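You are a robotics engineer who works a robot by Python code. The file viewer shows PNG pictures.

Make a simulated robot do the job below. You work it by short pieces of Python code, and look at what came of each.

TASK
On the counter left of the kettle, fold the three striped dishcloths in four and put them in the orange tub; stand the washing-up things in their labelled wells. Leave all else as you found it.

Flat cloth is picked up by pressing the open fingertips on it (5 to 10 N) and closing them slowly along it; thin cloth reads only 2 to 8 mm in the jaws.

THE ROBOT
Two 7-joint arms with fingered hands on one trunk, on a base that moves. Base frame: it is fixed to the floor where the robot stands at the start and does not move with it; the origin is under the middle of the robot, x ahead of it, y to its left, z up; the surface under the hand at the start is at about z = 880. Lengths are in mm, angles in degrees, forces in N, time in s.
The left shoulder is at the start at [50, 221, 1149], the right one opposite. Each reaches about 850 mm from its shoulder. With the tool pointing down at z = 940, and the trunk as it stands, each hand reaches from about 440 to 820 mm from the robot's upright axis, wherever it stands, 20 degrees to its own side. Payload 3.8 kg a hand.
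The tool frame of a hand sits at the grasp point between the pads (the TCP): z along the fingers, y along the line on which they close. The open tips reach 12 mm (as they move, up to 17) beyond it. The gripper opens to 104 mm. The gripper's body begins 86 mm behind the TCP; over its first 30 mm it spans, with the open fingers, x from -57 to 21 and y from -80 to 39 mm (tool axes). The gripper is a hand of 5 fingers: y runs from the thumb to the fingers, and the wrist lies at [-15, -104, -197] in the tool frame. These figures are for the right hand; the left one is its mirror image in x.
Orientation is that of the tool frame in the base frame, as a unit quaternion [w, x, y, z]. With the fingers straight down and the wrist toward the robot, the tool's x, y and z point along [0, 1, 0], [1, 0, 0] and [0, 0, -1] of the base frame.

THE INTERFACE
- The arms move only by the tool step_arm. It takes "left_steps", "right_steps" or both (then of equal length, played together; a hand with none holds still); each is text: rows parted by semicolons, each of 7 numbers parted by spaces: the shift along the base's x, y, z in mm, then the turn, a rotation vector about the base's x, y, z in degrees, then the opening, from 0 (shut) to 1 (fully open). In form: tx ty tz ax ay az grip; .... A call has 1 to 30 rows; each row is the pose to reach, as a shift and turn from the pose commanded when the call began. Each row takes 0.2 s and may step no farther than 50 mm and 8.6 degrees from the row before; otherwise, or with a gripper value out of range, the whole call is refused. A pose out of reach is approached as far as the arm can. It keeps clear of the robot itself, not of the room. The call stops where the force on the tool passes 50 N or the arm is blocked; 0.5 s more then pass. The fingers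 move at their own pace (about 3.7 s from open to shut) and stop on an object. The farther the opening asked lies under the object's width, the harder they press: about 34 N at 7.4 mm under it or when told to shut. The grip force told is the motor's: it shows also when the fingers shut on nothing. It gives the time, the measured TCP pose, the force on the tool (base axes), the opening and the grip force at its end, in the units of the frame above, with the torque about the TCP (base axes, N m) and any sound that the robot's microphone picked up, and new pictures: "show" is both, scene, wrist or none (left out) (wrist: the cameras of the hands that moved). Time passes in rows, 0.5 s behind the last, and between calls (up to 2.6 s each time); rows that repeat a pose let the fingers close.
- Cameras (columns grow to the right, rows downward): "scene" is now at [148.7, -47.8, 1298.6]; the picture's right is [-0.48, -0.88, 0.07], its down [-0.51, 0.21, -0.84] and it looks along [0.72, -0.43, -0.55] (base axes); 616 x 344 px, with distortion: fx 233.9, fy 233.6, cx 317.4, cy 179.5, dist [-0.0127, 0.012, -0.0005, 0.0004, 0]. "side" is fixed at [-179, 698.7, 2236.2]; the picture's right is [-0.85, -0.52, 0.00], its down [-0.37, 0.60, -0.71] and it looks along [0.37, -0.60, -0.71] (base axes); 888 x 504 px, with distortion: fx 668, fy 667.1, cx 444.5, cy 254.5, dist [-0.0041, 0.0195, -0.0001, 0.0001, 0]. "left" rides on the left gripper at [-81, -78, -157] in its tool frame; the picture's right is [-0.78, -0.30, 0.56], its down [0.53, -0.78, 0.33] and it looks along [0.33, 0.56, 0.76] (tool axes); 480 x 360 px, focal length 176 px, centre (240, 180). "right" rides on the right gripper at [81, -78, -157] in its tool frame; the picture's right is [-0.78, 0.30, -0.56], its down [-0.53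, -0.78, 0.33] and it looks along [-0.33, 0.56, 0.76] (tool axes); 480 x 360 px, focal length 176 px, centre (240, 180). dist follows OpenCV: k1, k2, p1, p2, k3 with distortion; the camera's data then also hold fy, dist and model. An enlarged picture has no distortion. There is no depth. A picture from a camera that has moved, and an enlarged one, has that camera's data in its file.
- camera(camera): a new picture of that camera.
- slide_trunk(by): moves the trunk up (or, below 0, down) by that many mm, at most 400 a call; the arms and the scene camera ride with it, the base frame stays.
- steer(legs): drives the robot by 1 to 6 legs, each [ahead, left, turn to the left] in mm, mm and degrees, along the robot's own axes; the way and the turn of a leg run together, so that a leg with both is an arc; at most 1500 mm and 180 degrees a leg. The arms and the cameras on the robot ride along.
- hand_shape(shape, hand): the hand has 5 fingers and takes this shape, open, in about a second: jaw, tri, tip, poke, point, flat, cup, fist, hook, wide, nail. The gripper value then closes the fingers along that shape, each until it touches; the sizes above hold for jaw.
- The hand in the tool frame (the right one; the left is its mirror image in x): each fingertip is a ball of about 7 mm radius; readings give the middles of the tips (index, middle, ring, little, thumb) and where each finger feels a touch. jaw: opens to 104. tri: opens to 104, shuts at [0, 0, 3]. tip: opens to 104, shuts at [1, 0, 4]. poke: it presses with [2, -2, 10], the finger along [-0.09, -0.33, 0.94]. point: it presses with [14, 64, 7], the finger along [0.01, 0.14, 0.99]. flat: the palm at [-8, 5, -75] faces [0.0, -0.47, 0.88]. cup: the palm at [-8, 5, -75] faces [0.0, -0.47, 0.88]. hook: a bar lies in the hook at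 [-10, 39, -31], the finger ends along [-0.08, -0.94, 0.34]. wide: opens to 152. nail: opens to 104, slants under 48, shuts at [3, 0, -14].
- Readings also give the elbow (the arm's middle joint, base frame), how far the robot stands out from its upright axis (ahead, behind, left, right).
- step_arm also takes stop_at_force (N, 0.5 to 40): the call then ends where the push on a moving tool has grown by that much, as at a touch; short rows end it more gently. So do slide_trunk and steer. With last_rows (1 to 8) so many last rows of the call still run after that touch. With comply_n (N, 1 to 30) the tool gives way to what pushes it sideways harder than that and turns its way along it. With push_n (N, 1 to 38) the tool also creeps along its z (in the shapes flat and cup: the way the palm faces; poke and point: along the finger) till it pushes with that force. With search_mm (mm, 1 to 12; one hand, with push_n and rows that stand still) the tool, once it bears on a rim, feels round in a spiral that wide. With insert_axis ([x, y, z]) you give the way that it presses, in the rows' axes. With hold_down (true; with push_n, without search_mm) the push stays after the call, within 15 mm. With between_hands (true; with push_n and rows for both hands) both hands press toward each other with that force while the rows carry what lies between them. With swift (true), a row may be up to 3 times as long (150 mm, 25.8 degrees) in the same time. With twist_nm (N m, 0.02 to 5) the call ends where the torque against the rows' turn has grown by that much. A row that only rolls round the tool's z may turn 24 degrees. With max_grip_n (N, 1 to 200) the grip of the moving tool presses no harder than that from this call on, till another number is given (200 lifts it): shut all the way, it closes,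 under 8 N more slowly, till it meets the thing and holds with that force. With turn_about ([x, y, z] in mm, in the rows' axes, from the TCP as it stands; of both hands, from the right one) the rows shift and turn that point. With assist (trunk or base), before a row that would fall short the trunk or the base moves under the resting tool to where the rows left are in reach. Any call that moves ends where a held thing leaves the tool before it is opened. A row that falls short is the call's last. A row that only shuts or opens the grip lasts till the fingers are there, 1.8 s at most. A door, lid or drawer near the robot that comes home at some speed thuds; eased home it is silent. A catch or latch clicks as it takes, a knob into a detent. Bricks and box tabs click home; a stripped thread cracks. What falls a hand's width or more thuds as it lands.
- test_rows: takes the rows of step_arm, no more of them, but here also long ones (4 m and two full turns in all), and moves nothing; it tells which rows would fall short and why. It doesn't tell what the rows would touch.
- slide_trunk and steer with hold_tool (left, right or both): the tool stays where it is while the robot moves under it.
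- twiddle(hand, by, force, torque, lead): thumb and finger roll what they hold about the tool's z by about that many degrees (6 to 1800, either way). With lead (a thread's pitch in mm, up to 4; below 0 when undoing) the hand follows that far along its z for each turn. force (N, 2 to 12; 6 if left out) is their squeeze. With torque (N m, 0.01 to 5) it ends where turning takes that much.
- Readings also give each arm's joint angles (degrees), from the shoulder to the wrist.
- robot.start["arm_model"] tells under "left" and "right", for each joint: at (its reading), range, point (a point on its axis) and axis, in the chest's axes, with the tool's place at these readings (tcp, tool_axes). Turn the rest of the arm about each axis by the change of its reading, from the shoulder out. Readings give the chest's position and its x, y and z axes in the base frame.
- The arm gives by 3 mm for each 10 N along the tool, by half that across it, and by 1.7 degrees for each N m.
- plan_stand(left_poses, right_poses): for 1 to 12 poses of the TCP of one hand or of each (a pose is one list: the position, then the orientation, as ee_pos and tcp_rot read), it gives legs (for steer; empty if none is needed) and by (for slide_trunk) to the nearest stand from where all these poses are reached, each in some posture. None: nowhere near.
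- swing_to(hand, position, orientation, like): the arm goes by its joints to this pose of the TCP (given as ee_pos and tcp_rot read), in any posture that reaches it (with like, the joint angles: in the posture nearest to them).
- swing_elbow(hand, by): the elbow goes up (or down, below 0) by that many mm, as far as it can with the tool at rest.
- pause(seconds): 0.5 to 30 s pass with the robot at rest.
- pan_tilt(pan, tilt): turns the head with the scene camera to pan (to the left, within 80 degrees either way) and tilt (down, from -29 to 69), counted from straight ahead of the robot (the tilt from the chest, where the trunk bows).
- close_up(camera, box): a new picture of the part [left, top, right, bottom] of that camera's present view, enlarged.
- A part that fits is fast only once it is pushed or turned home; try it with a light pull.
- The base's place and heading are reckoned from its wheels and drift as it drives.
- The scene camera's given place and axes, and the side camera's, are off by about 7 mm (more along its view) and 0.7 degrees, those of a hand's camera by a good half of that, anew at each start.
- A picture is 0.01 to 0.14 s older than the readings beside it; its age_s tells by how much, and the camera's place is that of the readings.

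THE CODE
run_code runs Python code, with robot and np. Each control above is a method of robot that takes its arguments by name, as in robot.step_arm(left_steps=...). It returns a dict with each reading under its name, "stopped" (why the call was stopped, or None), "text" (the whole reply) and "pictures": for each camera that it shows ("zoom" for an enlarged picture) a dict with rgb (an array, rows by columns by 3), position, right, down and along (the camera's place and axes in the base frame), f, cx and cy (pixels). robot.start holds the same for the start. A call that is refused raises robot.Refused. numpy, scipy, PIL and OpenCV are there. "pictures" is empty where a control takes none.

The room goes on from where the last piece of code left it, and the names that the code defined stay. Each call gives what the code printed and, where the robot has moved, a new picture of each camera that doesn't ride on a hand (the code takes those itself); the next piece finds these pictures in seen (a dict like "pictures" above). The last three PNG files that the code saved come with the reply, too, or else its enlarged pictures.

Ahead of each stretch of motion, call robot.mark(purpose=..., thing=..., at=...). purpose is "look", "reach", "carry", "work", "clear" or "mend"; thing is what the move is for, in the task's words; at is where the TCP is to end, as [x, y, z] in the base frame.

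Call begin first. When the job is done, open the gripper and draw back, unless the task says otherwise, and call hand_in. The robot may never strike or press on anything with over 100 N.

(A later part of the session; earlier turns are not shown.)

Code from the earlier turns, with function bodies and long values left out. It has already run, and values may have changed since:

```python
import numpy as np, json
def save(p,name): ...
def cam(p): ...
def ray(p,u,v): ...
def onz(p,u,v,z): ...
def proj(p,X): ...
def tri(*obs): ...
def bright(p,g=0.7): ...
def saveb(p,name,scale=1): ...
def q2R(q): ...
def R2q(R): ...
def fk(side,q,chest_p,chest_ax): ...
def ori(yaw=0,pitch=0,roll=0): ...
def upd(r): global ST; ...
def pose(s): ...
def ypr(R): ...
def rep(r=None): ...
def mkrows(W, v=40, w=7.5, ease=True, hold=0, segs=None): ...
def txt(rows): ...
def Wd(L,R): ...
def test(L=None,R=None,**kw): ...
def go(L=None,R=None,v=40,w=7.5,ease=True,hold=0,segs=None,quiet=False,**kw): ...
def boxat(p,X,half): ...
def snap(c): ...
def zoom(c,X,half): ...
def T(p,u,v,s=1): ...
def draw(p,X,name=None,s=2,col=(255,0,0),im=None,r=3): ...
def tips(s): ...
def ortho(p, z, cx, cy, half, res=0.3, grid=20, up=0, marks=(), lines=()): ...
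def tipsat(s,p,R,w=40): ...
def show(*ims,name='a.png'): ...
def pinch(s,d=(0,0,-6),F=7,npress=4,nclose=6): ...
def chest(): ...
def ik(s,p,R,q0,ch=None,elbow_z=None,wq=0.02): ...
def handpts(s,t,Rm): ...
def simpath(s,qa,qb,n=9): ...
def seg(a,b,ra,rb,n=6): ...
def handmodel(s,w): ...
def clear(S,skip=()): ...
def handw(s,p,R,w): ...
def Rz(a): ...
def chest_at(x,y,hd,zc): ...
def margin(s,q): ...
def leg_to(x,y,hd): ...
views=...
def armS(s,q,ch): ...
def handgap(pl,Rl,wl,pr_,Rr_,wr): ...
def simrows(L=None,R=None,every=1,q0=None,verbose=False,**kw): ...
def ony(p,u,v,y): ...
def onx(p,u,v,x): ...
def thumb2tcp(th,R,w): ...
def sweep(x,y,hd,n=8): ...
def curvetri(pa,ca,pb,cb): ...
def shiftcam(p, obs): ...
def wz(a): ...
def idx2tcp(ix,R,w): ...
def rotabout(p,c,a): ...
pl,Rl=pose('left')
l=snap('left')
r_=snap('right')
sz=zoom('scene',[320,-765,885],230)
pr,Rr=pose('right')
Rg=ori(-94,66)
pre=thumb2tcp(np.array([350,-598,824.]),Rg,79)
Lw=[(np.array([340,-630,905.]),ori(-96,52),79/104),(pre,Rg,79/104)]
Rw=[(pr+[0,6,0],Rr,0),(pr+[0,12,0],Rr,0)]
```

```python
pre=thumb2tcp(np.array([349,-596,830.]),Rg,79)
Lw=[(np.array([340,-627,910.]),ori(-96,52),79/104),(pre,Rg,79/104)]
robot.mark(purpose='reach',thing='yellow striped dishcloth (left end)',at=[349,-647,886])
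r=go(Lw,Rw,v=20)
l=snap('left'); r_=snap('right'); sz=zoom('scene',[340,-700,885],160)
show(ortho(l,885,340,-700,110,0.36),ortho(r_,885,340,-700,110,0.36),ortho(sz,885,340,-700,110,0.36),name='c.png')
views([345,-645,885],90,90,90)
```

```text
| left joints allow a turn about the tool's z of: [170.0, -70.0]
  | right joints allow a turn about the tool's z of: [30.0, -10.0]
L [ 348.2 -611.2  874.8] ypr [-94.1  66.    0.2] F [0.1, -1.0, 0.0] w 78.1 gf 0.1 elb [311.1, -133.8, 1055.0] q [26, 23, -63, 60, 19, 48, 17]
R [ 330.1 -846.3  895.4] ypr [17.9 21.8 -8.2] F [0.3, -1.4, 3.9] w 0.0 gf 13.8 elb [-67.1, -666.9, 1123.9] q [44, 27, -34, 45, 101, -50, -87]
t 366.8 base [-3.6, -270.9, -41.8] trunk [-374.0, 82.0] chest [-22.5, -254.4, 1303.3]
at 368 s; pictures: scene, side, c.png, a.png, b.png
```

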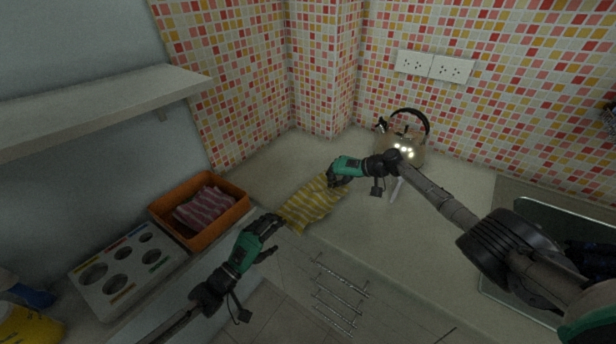

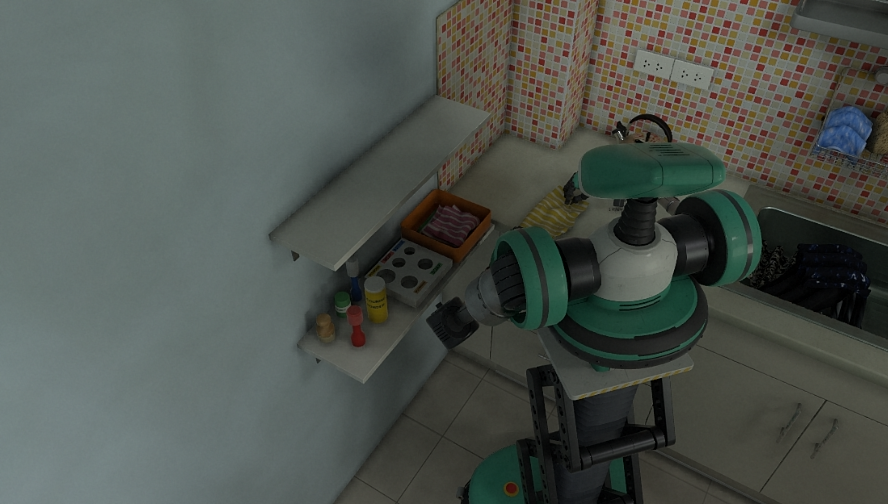

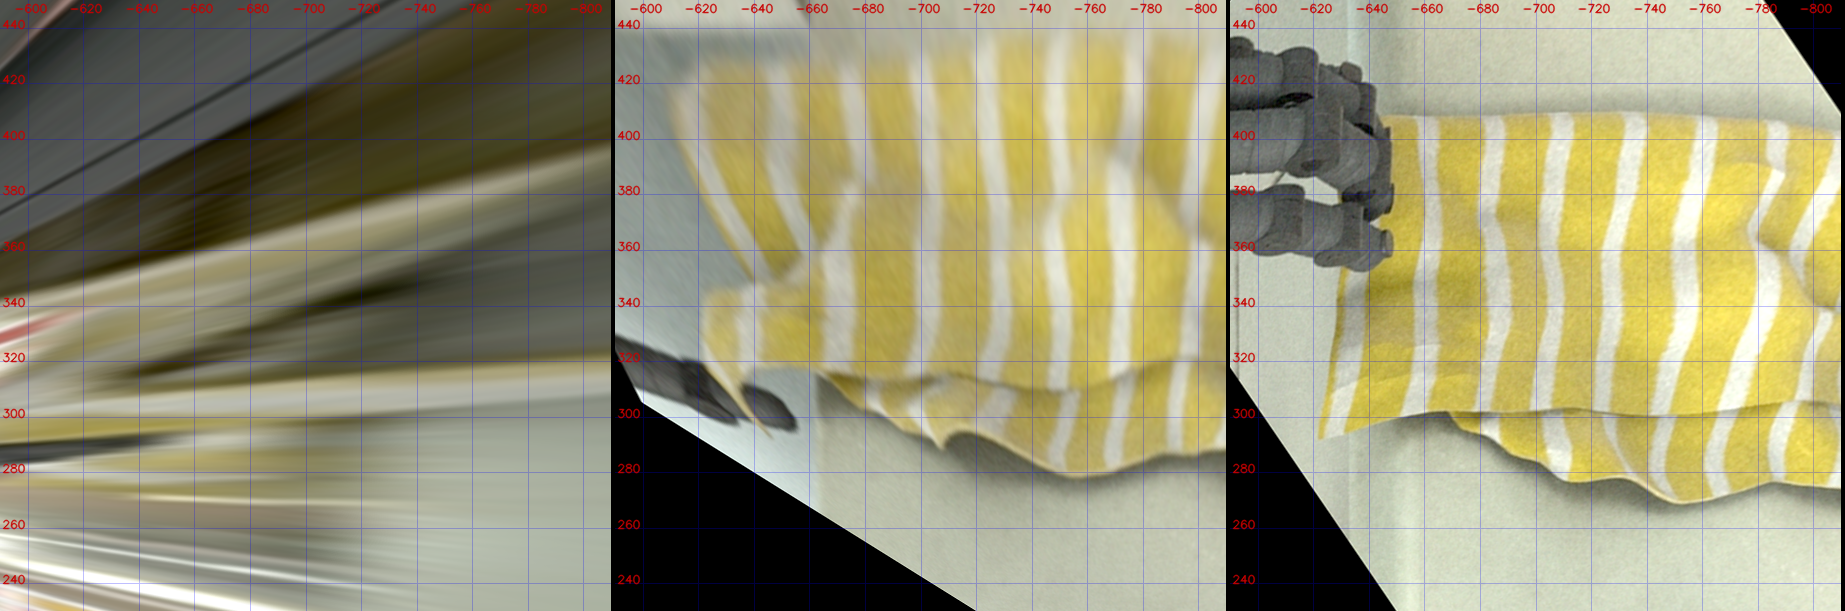

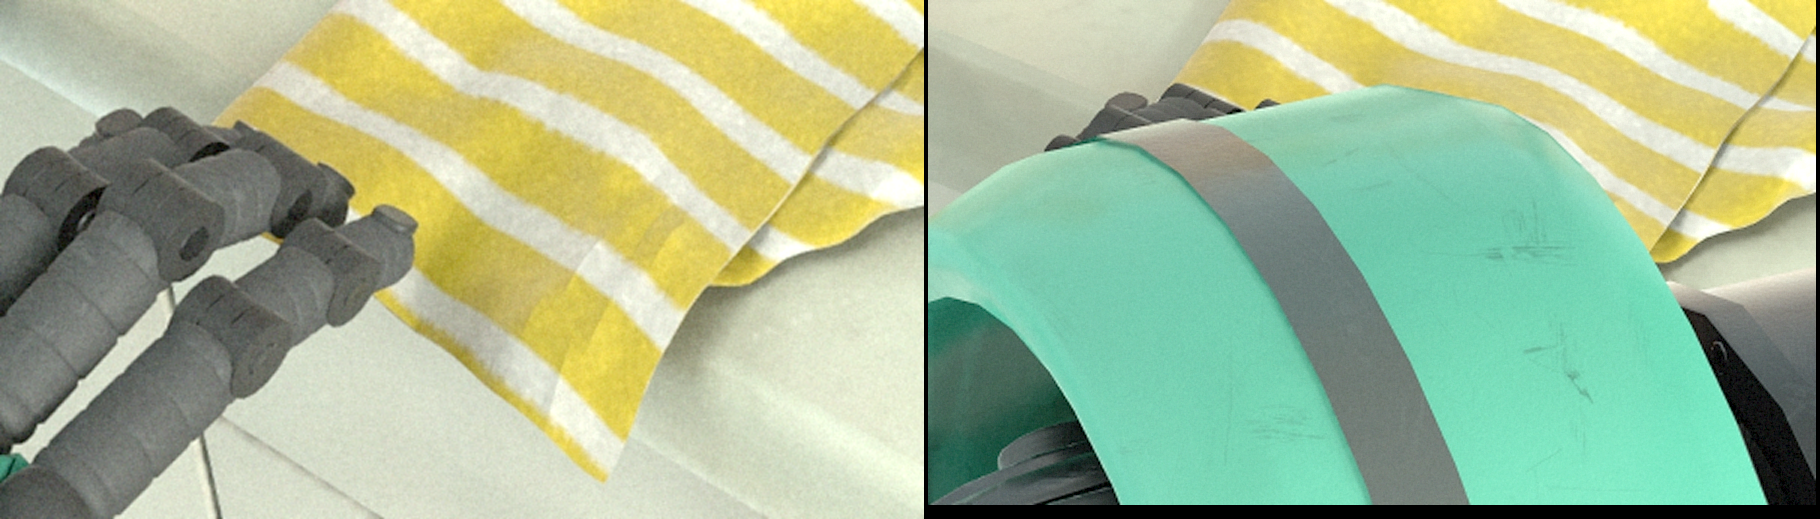

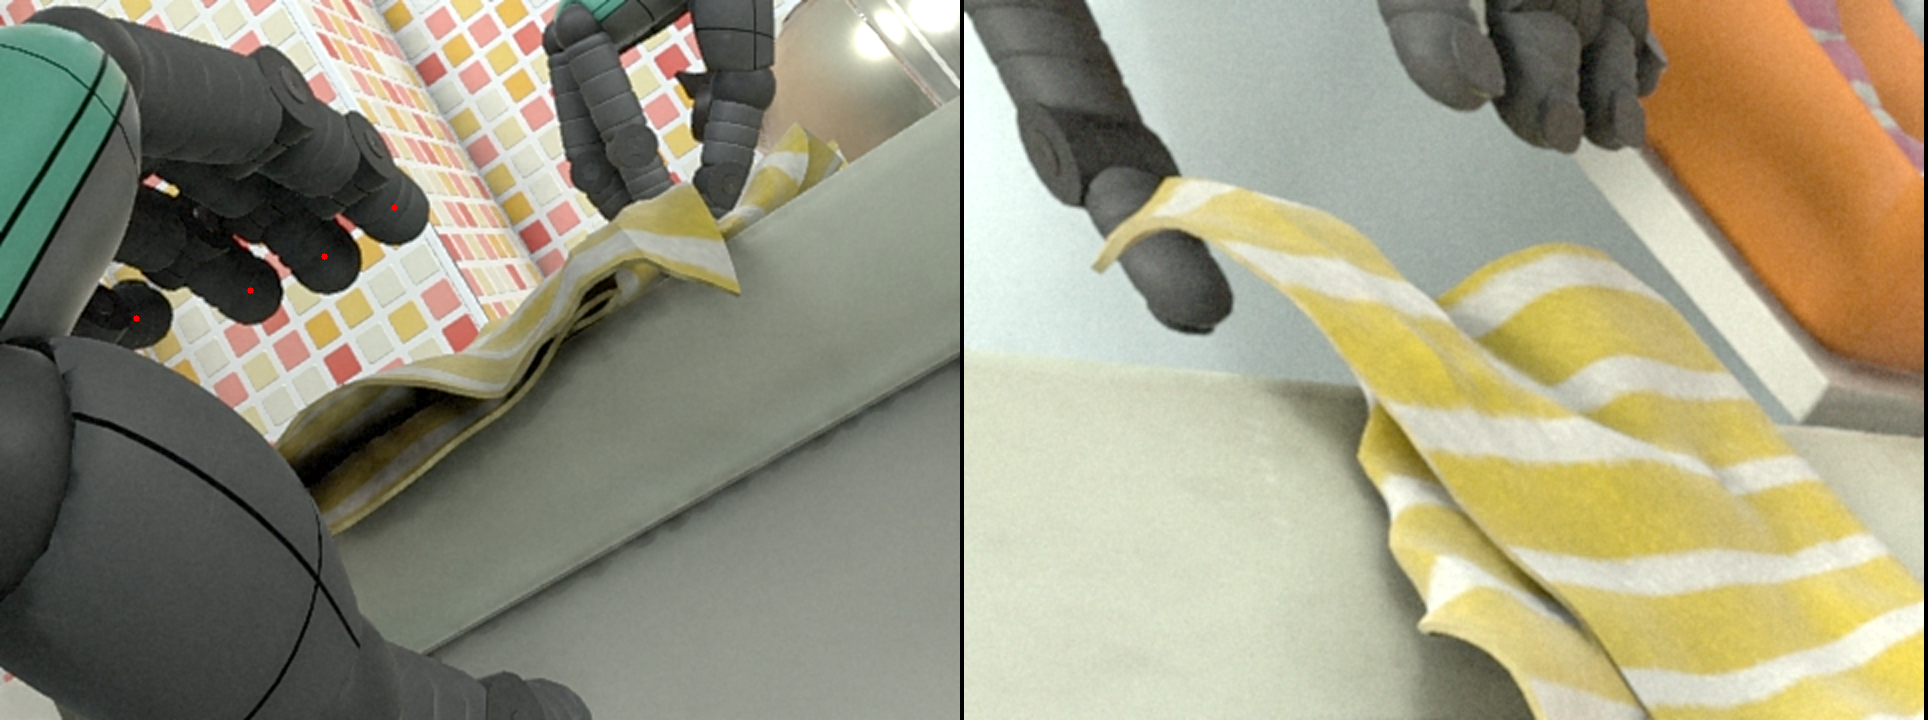

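```python
pr,Rr=pose('right')
x=354
th=[((x,-645,828),79),((x,-649,848),66),((x,-649,864),44),((x,-648,875),20),((x,-647,880),0)]
Lw=[(thumb2tcp(np.array(t,float),Rg,w),Rg,w/104) for t,w in th]
Rw=[(pr+[0,10,0],Rr,0)]+[(pr+[0,12,0],Rr,0)]*4
test(Lw,Rw,segs=[2,3,4,4,3]); print(simrows(Lw,Rw))
r=go(Lw,Rw,segs=[2,3,4,4,3],ease=False,hold=2)
views([350,-648,888],70,70,70)
```

```text
17 rows: every row is in reach
left arm [('lshelf', (41, 3)), ('holder', (54, 2))] hand [('counter', (9, 2, 36)), ('lshelf', (44, 3, 64)), ('holder', (57, 3, 64))] mrg 36 elb [ 312. -163. 1059.]
right arm [('glass', (39, 0)), ('counter', (117, 0))] hand [('counter', (4, 0, 36)), ('glass', (40, 0, 62)), ('kettle', (126, 0, 64))] mrg 44 elb [ -78. -665. 1118.]
{'left': (41, 9), 'right': (39, 4)}
  | left_mean force: [0.18, -1.06, 0.15]
  | right_mean force: [0.05, -0.6, 3.17]
  | left joints allow a turn about the tool's z of: [170.0, -70.0]
  | right joints allow a turn about the tool's z of: [20.0, -20.0]
L [ 353.  -646.5  888.7] ypr [-94.2  65.9   0.1] F [0.2, -1.2, 0.2] w 0.0 gf 14.0 elb [311.0, -162.0, 1059.1] q [30, 19, -63, 56, 18, 46, 19]
R [ 330.1 -834.4  895.4] ypr [17.8 21.9 -8.1] F [-0.2, -0.7, 3.5] w 0.0 gf 13.9 elb [-79.1, -664.9, 1118.1] q [42, 28, -34, 50, 100, -49, -84]
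t 375.3 base [-3.7, -270.9, -41.8] trunk [-374.0, 82.0] chest [-22.6, -254.5, 1303.3]
at 376 s; pictures: scene, side, a.png, b.png
```

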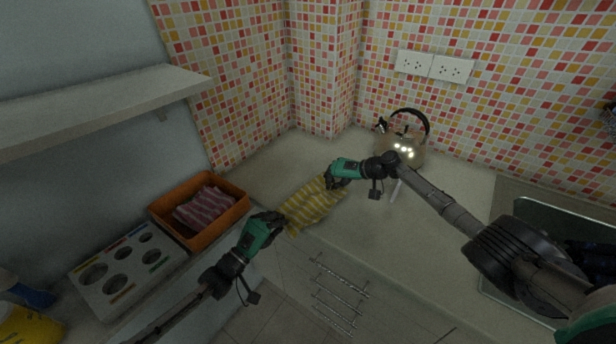

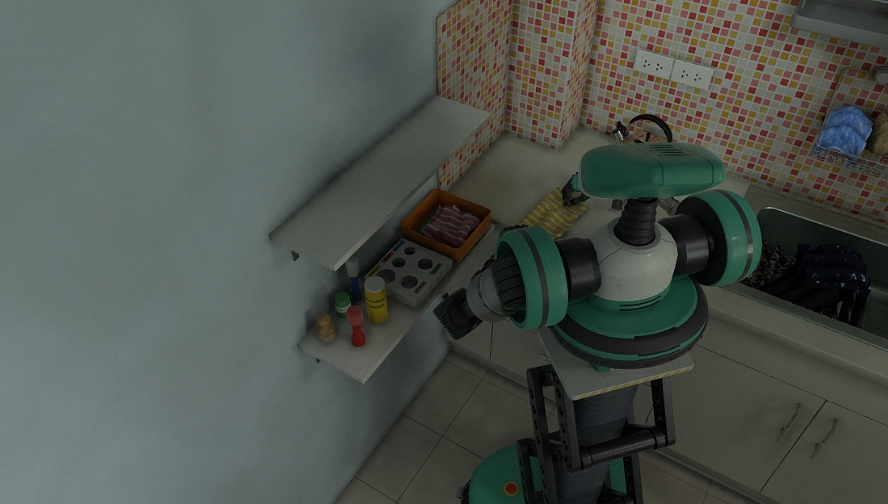

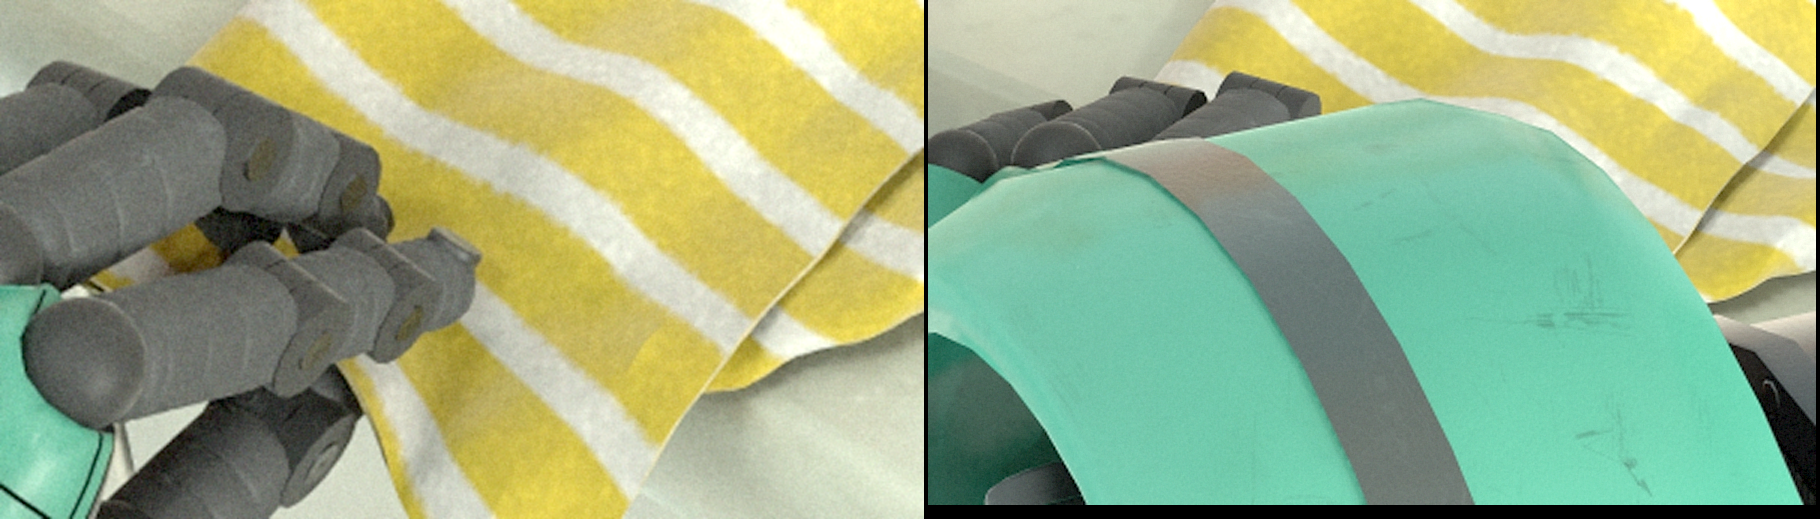

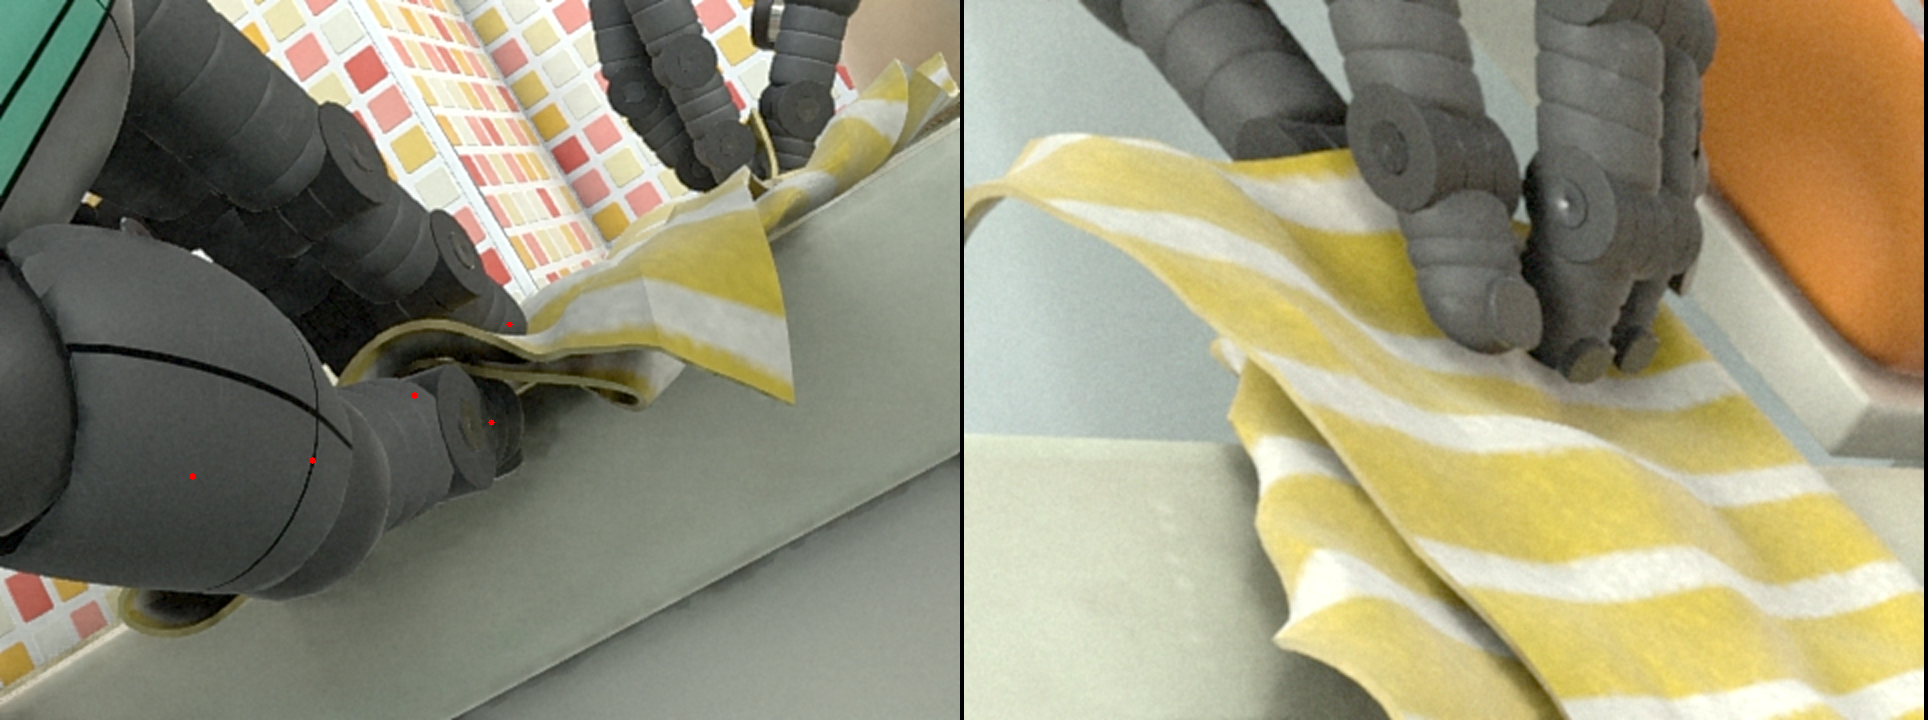

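```python
z1=zoom('left',[325,-645,886],32)
import cv2
show(cv2.resize(bright(z1['rgb']),None,fx=2.5,fy=2.5,interpolation=cv2.INTER_CUBIC),name='c.png')
```

```text
Traceback (most recent call last):
  File "code208", line 3, in <module>
    show(cv2.resize(bright(z1['rgb']),None,fx=2.5,fy=2.5,interpolation=cv2.INTER_CUBIC),name='c.png')
                    ~~~~~~^^^^^^^^^^^
  File "code9", line 4, in bright
    a=p['rgb'].astype(float)/255
      ~^^^^^^^
IndexError: only integers, slices (`:`), ellipsis (`...`), numpy.newaxis (`None`) and integer or boolean arrays are valid indices
at 376 s; pictures: 1285_zoom.png
```

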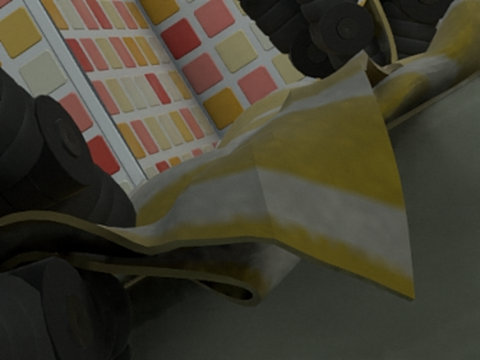

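```python
im=z1['rgb'].astype(float)/255
im=(np.clip(im/0.42,0,1)**0.65*255).astype(np.uint8)
from PIL import Image
Image.fromarray(cv2.resize(im,None,fx=2.5,fy=2.5,interpolation=cv2.INTER_CUBIC)).save('c.png')
```

```text
at 376 s; pictures: c.png
```

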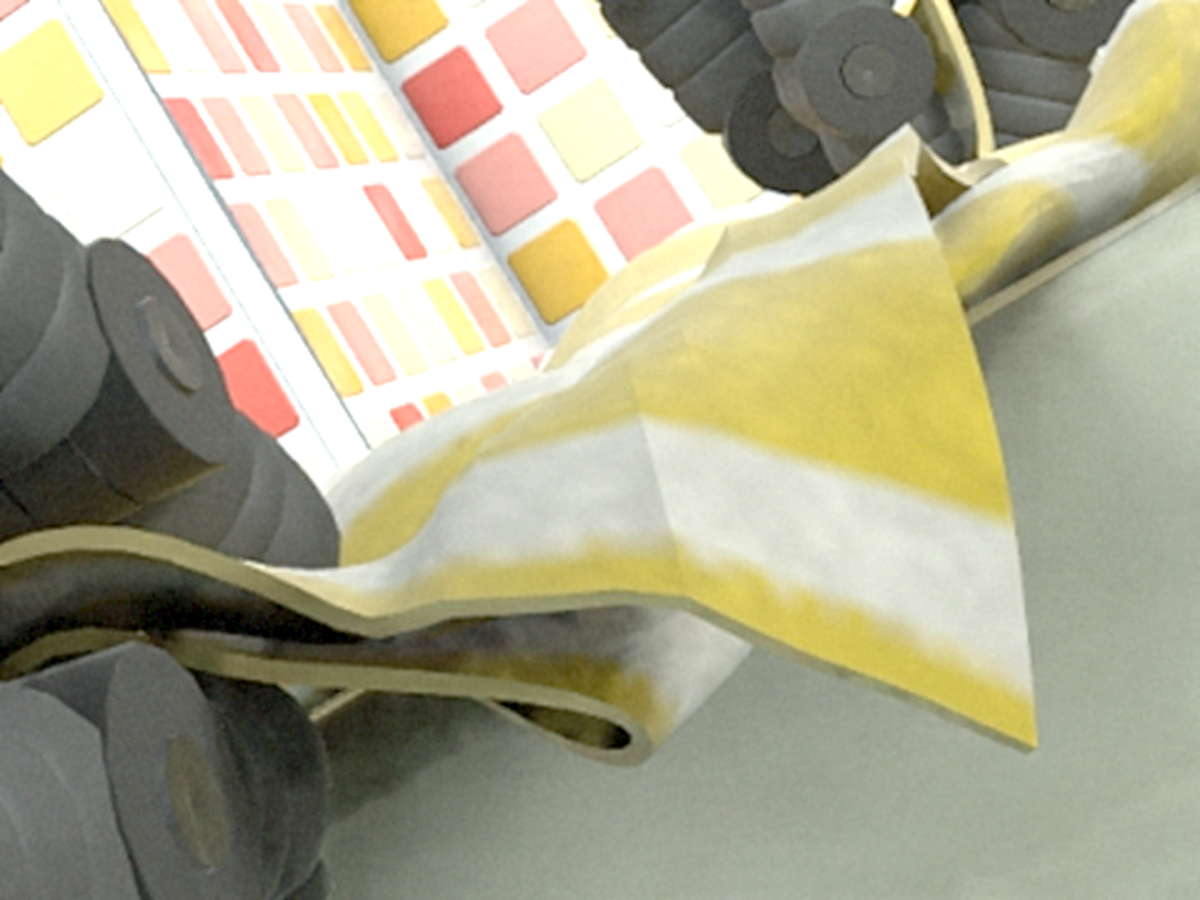

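```python
pr,Rr=pose('right')
Rw=[(np.array([324,-834,903.]),ori(16,16,-6),0.14),(np.array([306,-835,904.]),ori(13,8,-4),0.26),(np.array([282,-835,908.]),ori(10,6,-3),0.34),(np.array([250,-826,950.]),ori(8,10,-2),0.45),(np.array([150,-800,1060.]),ori(8,22),0.6)]
test(None,Rw,segs=[3,2,2,2,5]); print(simrows(None,Rw))
robot.mark(purpose='clear',thing='yellow striped dishcloth (right corner)',at=[150,-800,1060])
r=go(None,Rw,segs=[3,2,2,2,5],ease=False)
r_=snap('right'); sz=zoom('scene',[330,-745,885],200)
show(ortho(r_,885,330,-750,150,0.4),ortho(sz,885,330,-750,150,0.4),name='c.png')
```

```text
15 rows: every row is in reach
right arm [('glass', (57, 0)), ('counter', (132, 0))] hand [('counter', (8, 0, 36)), ('glass', (53, 0, 62)), ('kettle', (135, 0, 64))] mrg 39 elb [-304. -681. 1239.]
{'right': (57, 8)}
  | right joints allow a turn about the tool's z of: [20.0, -150.0]
L [ 353.2 -646.5  888.5] ypr [-94.2  65.9   0.1] F [0.1, -1.0, 0.1] w 0.0 gf 14.2 elb [311.0, -162.8, 1059.0] q [30, 19, -63, 56, 18, 46, 19]
R [ 150.1 -799.3 1059.1] ypr [ 8.2 22.1 -0.3] F [0.7, -0.2, -0.3] w 63.0 gf 0.0 elb [-304.0, -682.9, 1248.1] q [10, 80, -18, 106, 124, -38, -57]
t 379.2 base [-3.7, -270.9, -41.8] trunk [-374.0, 82.0] chest [-22.7, -254.4, 1303.4]
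at 379 s; pictures: scene, side, c.png
```

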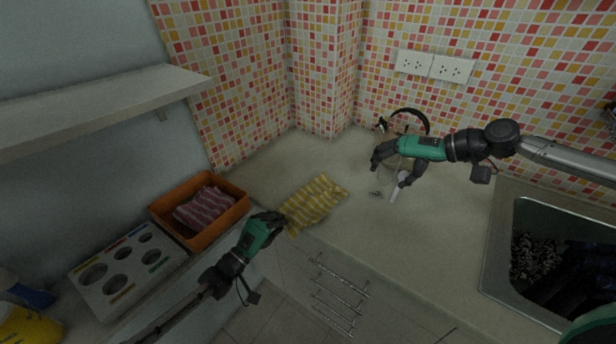

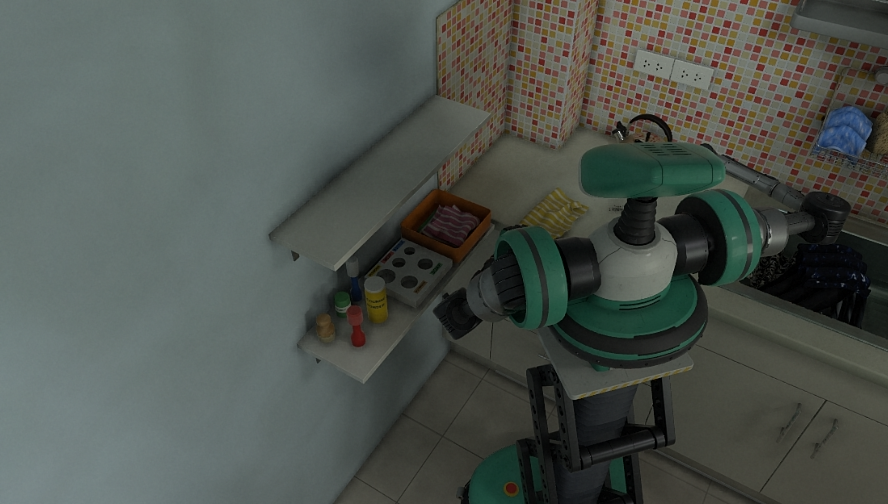

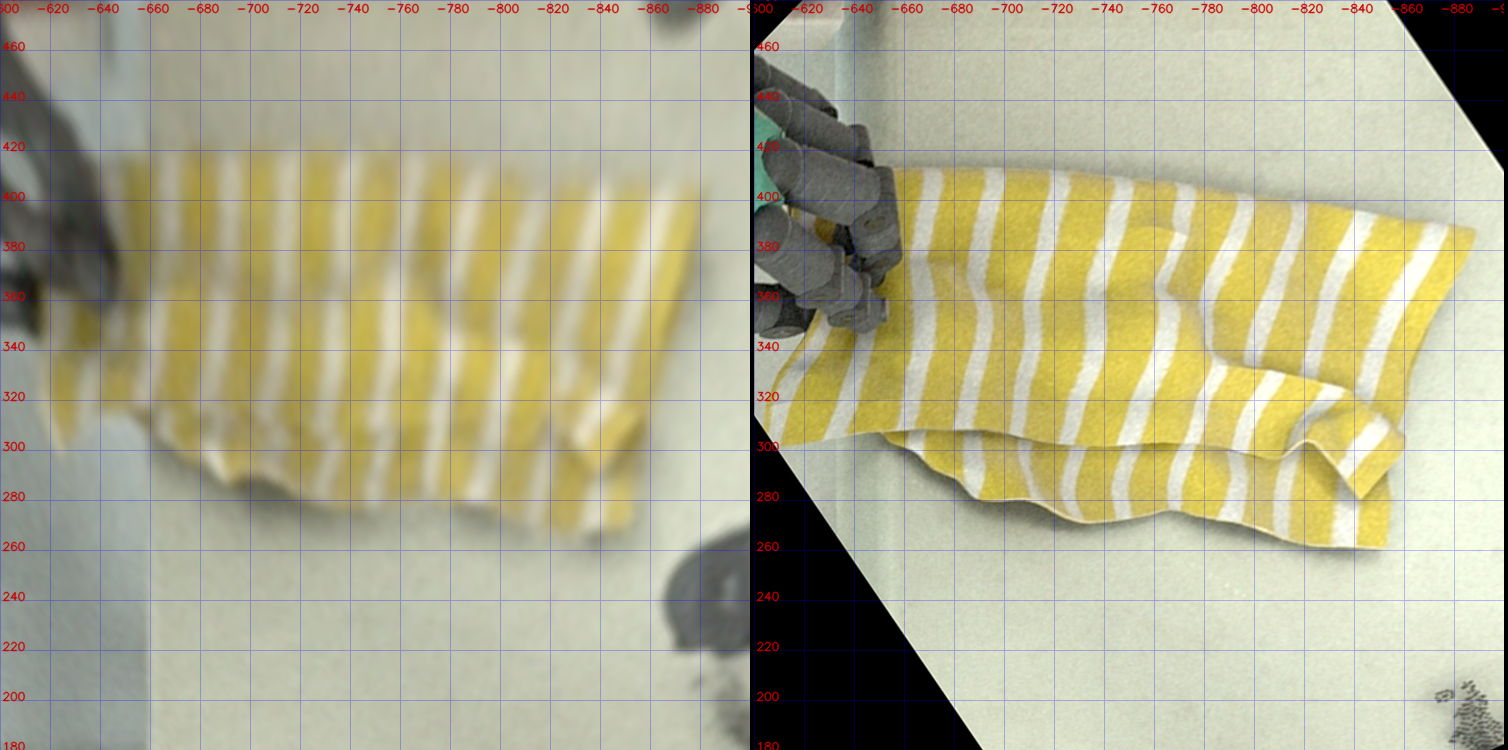

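```python
Lw=[(np.array([350,-612,920.]),ori(-90,62),0),(np.array([340,-556,950.]),ori(-86,55),0),(np.array([334,-594,994.]),ori(-84,42),0),(np.array([328,-644,1000.]),ori(-86,22),0)]
test(Lw,None,v=20); print(simrows(Lw,None))
Lw2=Lw+[(np.array([324,-686,984.]),ori(-91,11),0),(np.array([320,-720,954.]),ori(-98,3),0),(np.array([318,-738,917.]),ori(-102,0),0)]
test(Lw2,None,v=20); print(simrows(Lw2,None))
```

```text
13 rows: every row is in reach
left arm [('lshelf', (50, 0)), ('holder', (61, 0))] hand [('counter', (26, 0, 36)), ('lshelf', (53, 0, 64)), ('holder', (64, 0, 64))] mrg 32 elb [ 323. -153. 1065.]
{'left': (50, 26)}
19 rows: every row is in reach
left arm [('lshelf', (50, 0)), ('holder', (61, 0))] hand [('counter', (26, 0, 36)), ('lshelf', (54, 0, 64)), ('holder', (64, 0, 64))] mrg 17 elb [ 295. -316. 1140.]
{'left': (50, 26)}
at 379 s; pictures: scene, side
```

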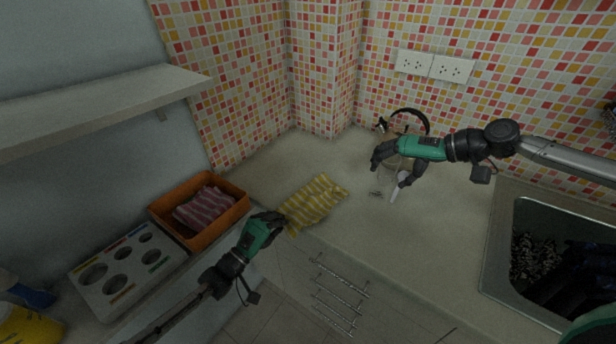

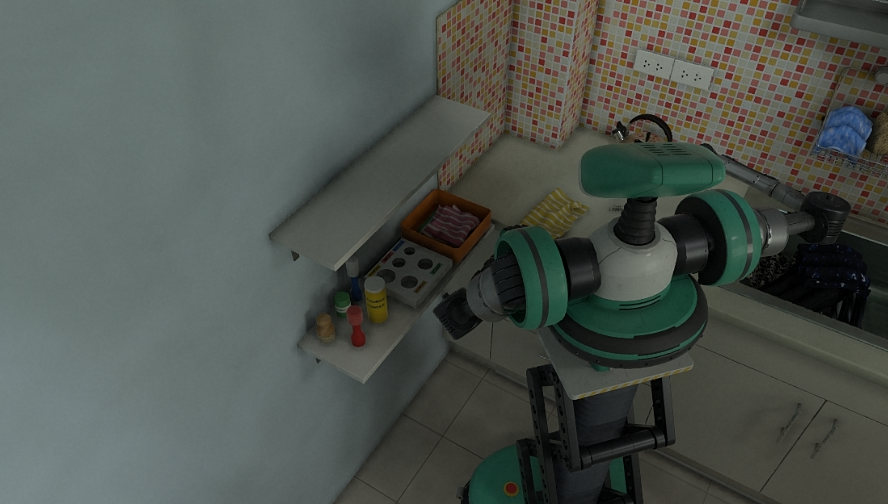

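```python
robot.mark(purpose='work',thing='yellow striped dishcloth (second fold)',at=[320,-738,917])
r=go(Lw,None,v=20)
r_=snap('right'); sz=zoom('scene',[330,-700,900],200); l=snap('left')
show(ortho(l,885,330,-720,130,0.42),ortho(r_,885,330,-720,130,0.42),ortho(sz,885,330,-720,130,0.42),name='c.png')
views([330,-680,930],120,120,120)
```

```text
| left joints allow a turn about the tool's z of: [190.0, -60.0]
L [ 328.  -645.1  999.6] ypr [-85.8  21.8   0.1] F [0.1, -0.4, -0.2] w 0.0 gf 13.6 elb [309.1, -157.0, 1056.1] q [26, 18, -42, 104, 28, -51, 4]
R [ 149.9 -800.2 1058. ] ypr [ 8.2 22.1 -0.1] F [0.5, 0.0, 0.3] w 63.7 gf 0.1 elb [-303.8, -682.8, 1246.9] q [10, 80, -19, 105, 124, -38, -57]
t 382.3 base [-3.7, -270.9, -41.8] trunk [-374.0, 82.0] chest [-22.3, -255.0, 1303.6]
at 382 s; pictures: scene, side, c.png, a.png, b.png
```

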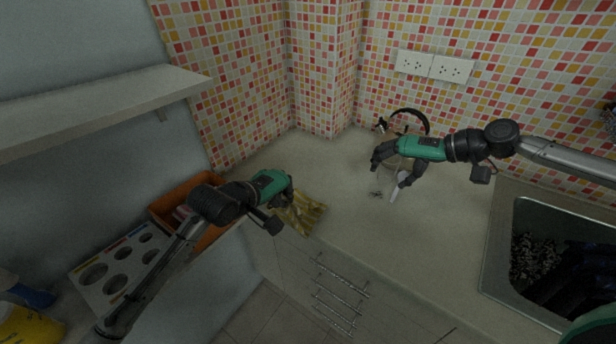

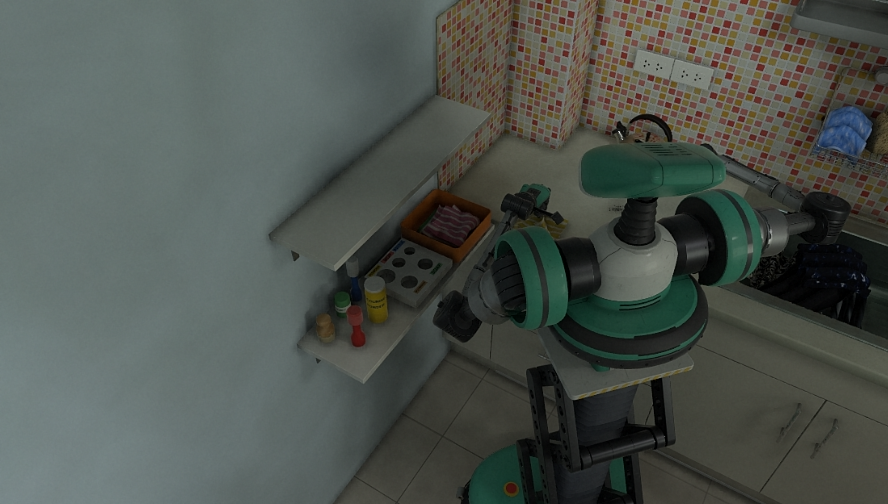

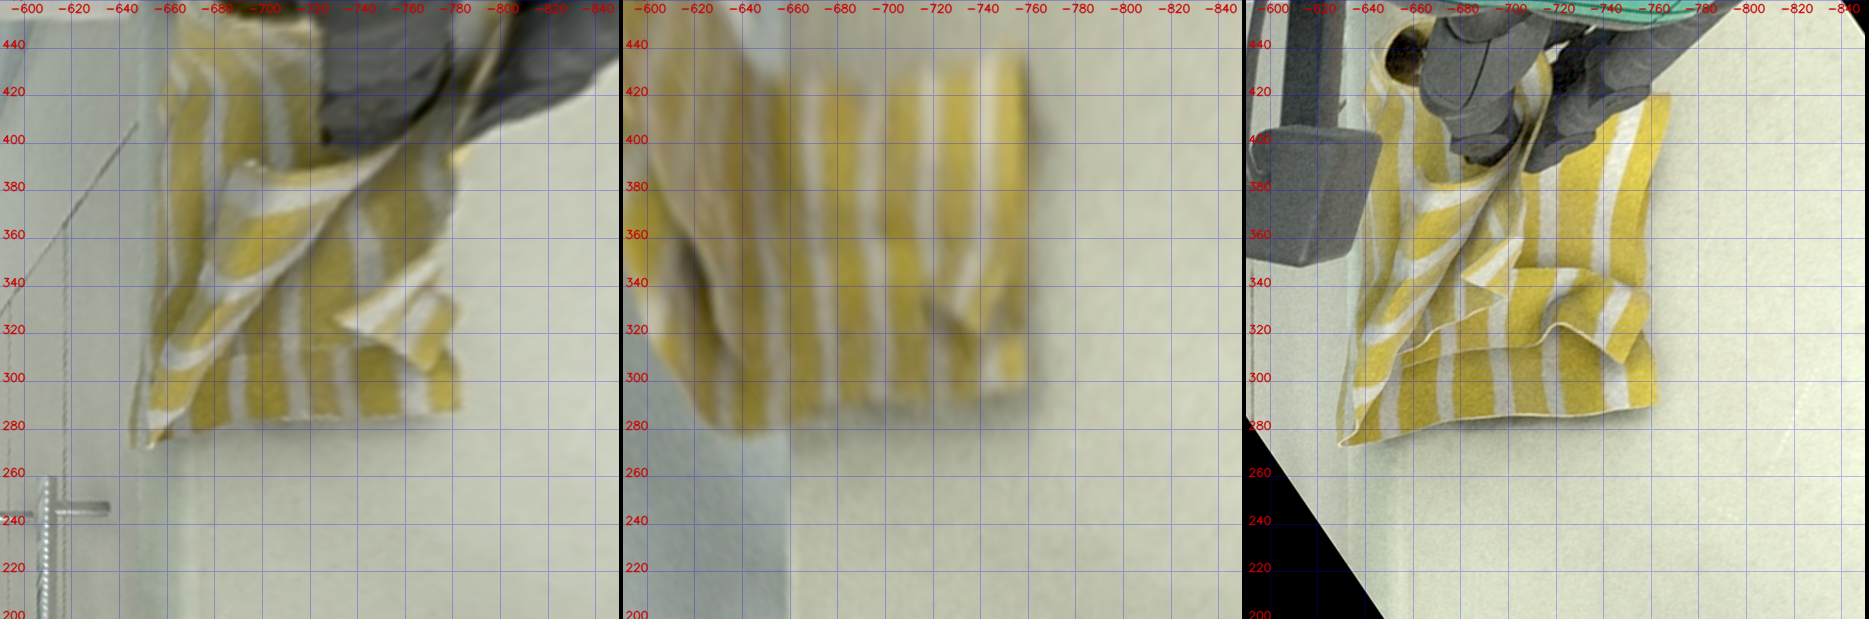

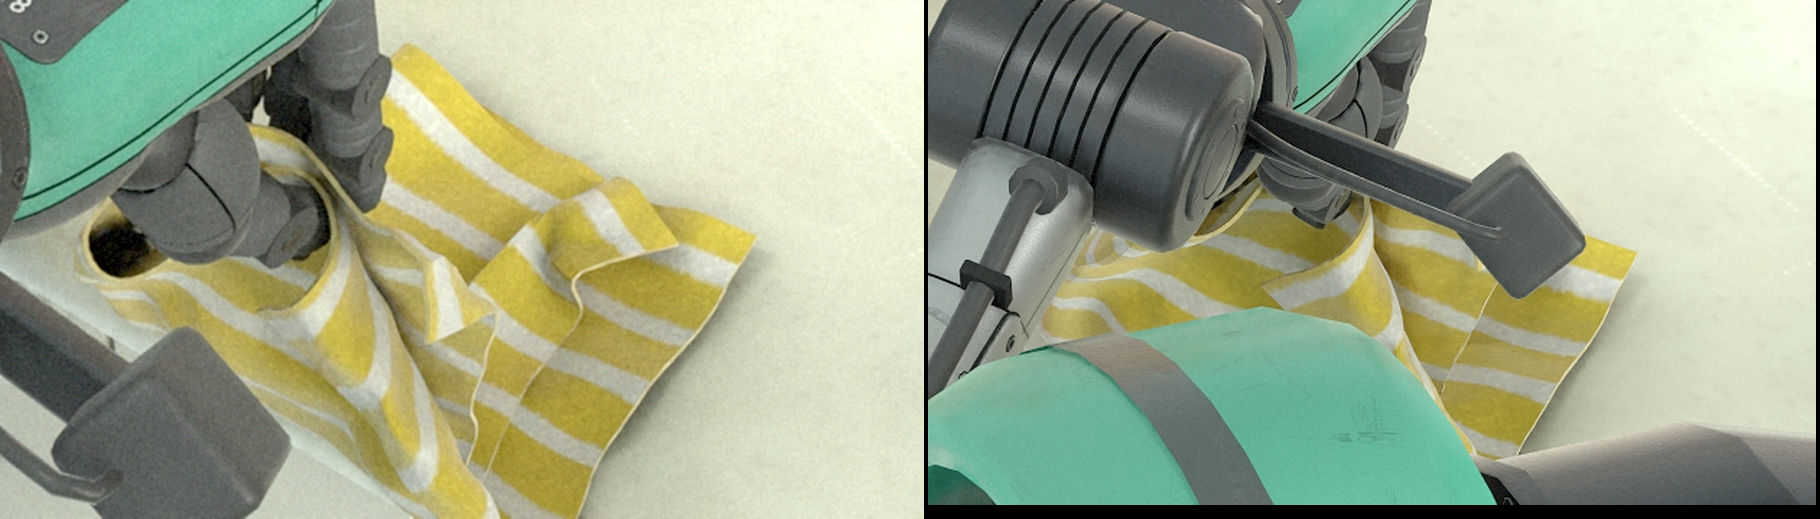

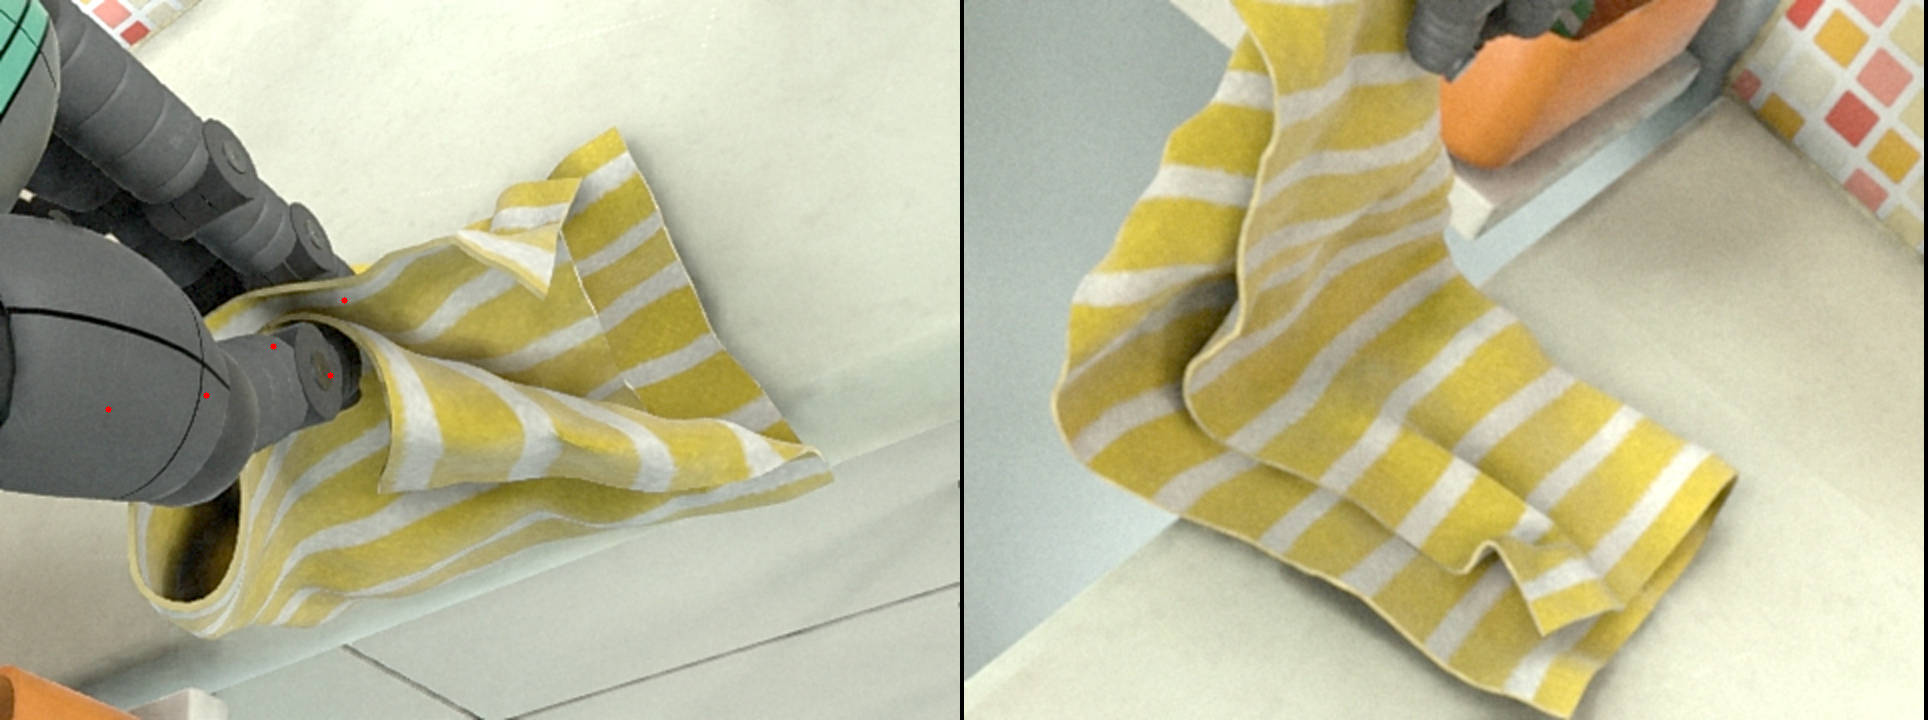

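```python
for yaws in [(-88,-92,-95),(-91,-98,-102)]:
    Lw2=[(np.array([340,-684,986.]),ori(yaws[0],12),0),(np.array([350,-720,956.]),ori(yaws[1],4),0),(np.array([355,-750,917.]),ori(yaws[2],0),0)]
    test(Lw2,None,v=16); print(simrows(Lw2,None))
```

```text
10 rows: every row is in reach
left arm [('ushelf', (121, 2)), ('tubF', (158, 4))] hand [('counter', (27, 4, 9)), ('tubF', (117, 1, 27)), ('tubR', (117, 1, 27))] mrg 13 elb [ 288. -334. 1157.]
{'left': (121, 27)}
10 rows: every row is in reach
left arm [('ushelf', (111, 3)), ('tubF', (152, 5))] hand [('counter', (27, 5, 9)), ('ushelf', (115, 3, 64)), ('tubR', (118, 2, 27))] mrg 11 elb [ 287. -344. 1172.]
{'left': (111, 27)}
at 382 s; pictures: scene, side
```

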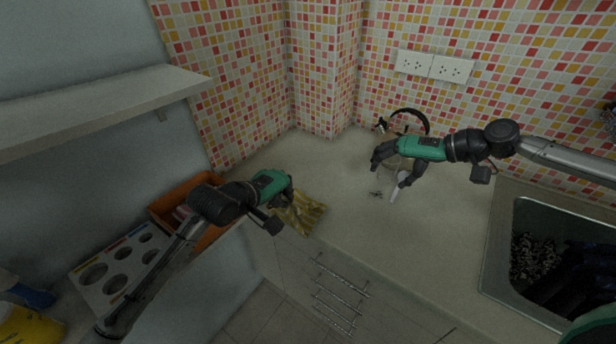

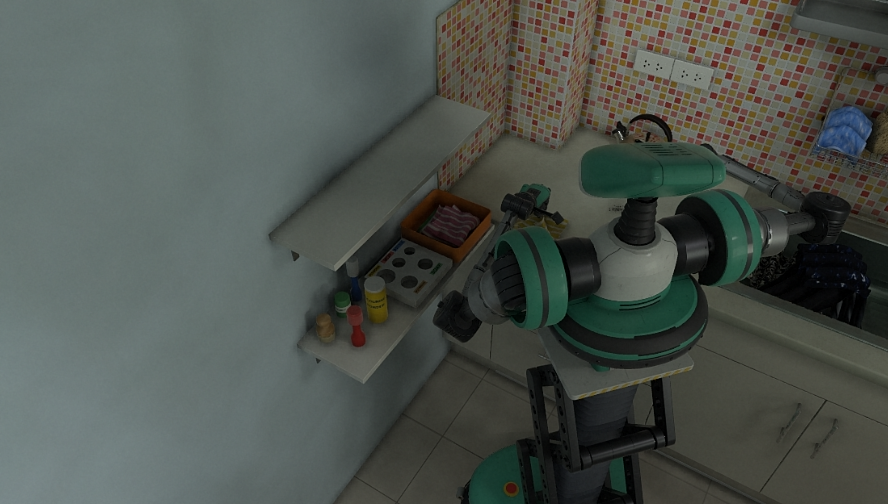

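```python
Lw2=[(np.array([339,-684,986.]),ori(-89,12),0),(np.array([348,-722,952.]),ori(-94,3),0)]
r=go(Lw2,None,v=16)
r_=snap('right'); sz=zoom('scene',[340,-710,900],200); l=snap('left')
show(ortho(l,885,340,-720,130,0.42),ortho(r_,885,340,-720,130,0.42),ortho(sz,885,340,-720,130,0.42),name='c.png')
views([345,-715,910],110,110,110)
```

```text
| left joints allow a turn about the tool's z of: [40.0, -80.0]
L [ 348.1 -721.2  952.9] ypr [-94.2   3.6  -0.3] F [0.0, -0.3, -0.1] w 0.0 gf 14.6 elb [322.0, -281.1, 1127.0] q [50, 2, -50, 63, 45, -57, -12]
R [ 149.8 -800.  1058.2] ypr [ 8.2 22.1 -0.1] F [0.5, 0.0, 0.1] w 63.7 gf 0.0 elb [-303.8, -682.8, 1246.9] q [10, 80, -19, 105, 124, -38, -57]
t 384.2 base [-3.7, -270.9, -41.8] trunk [-374.0, 82.0] chest [-22.3, -254.7, 1303.7]
at 384 s; pictures: scene, side, c.png, a.png, b.png
```

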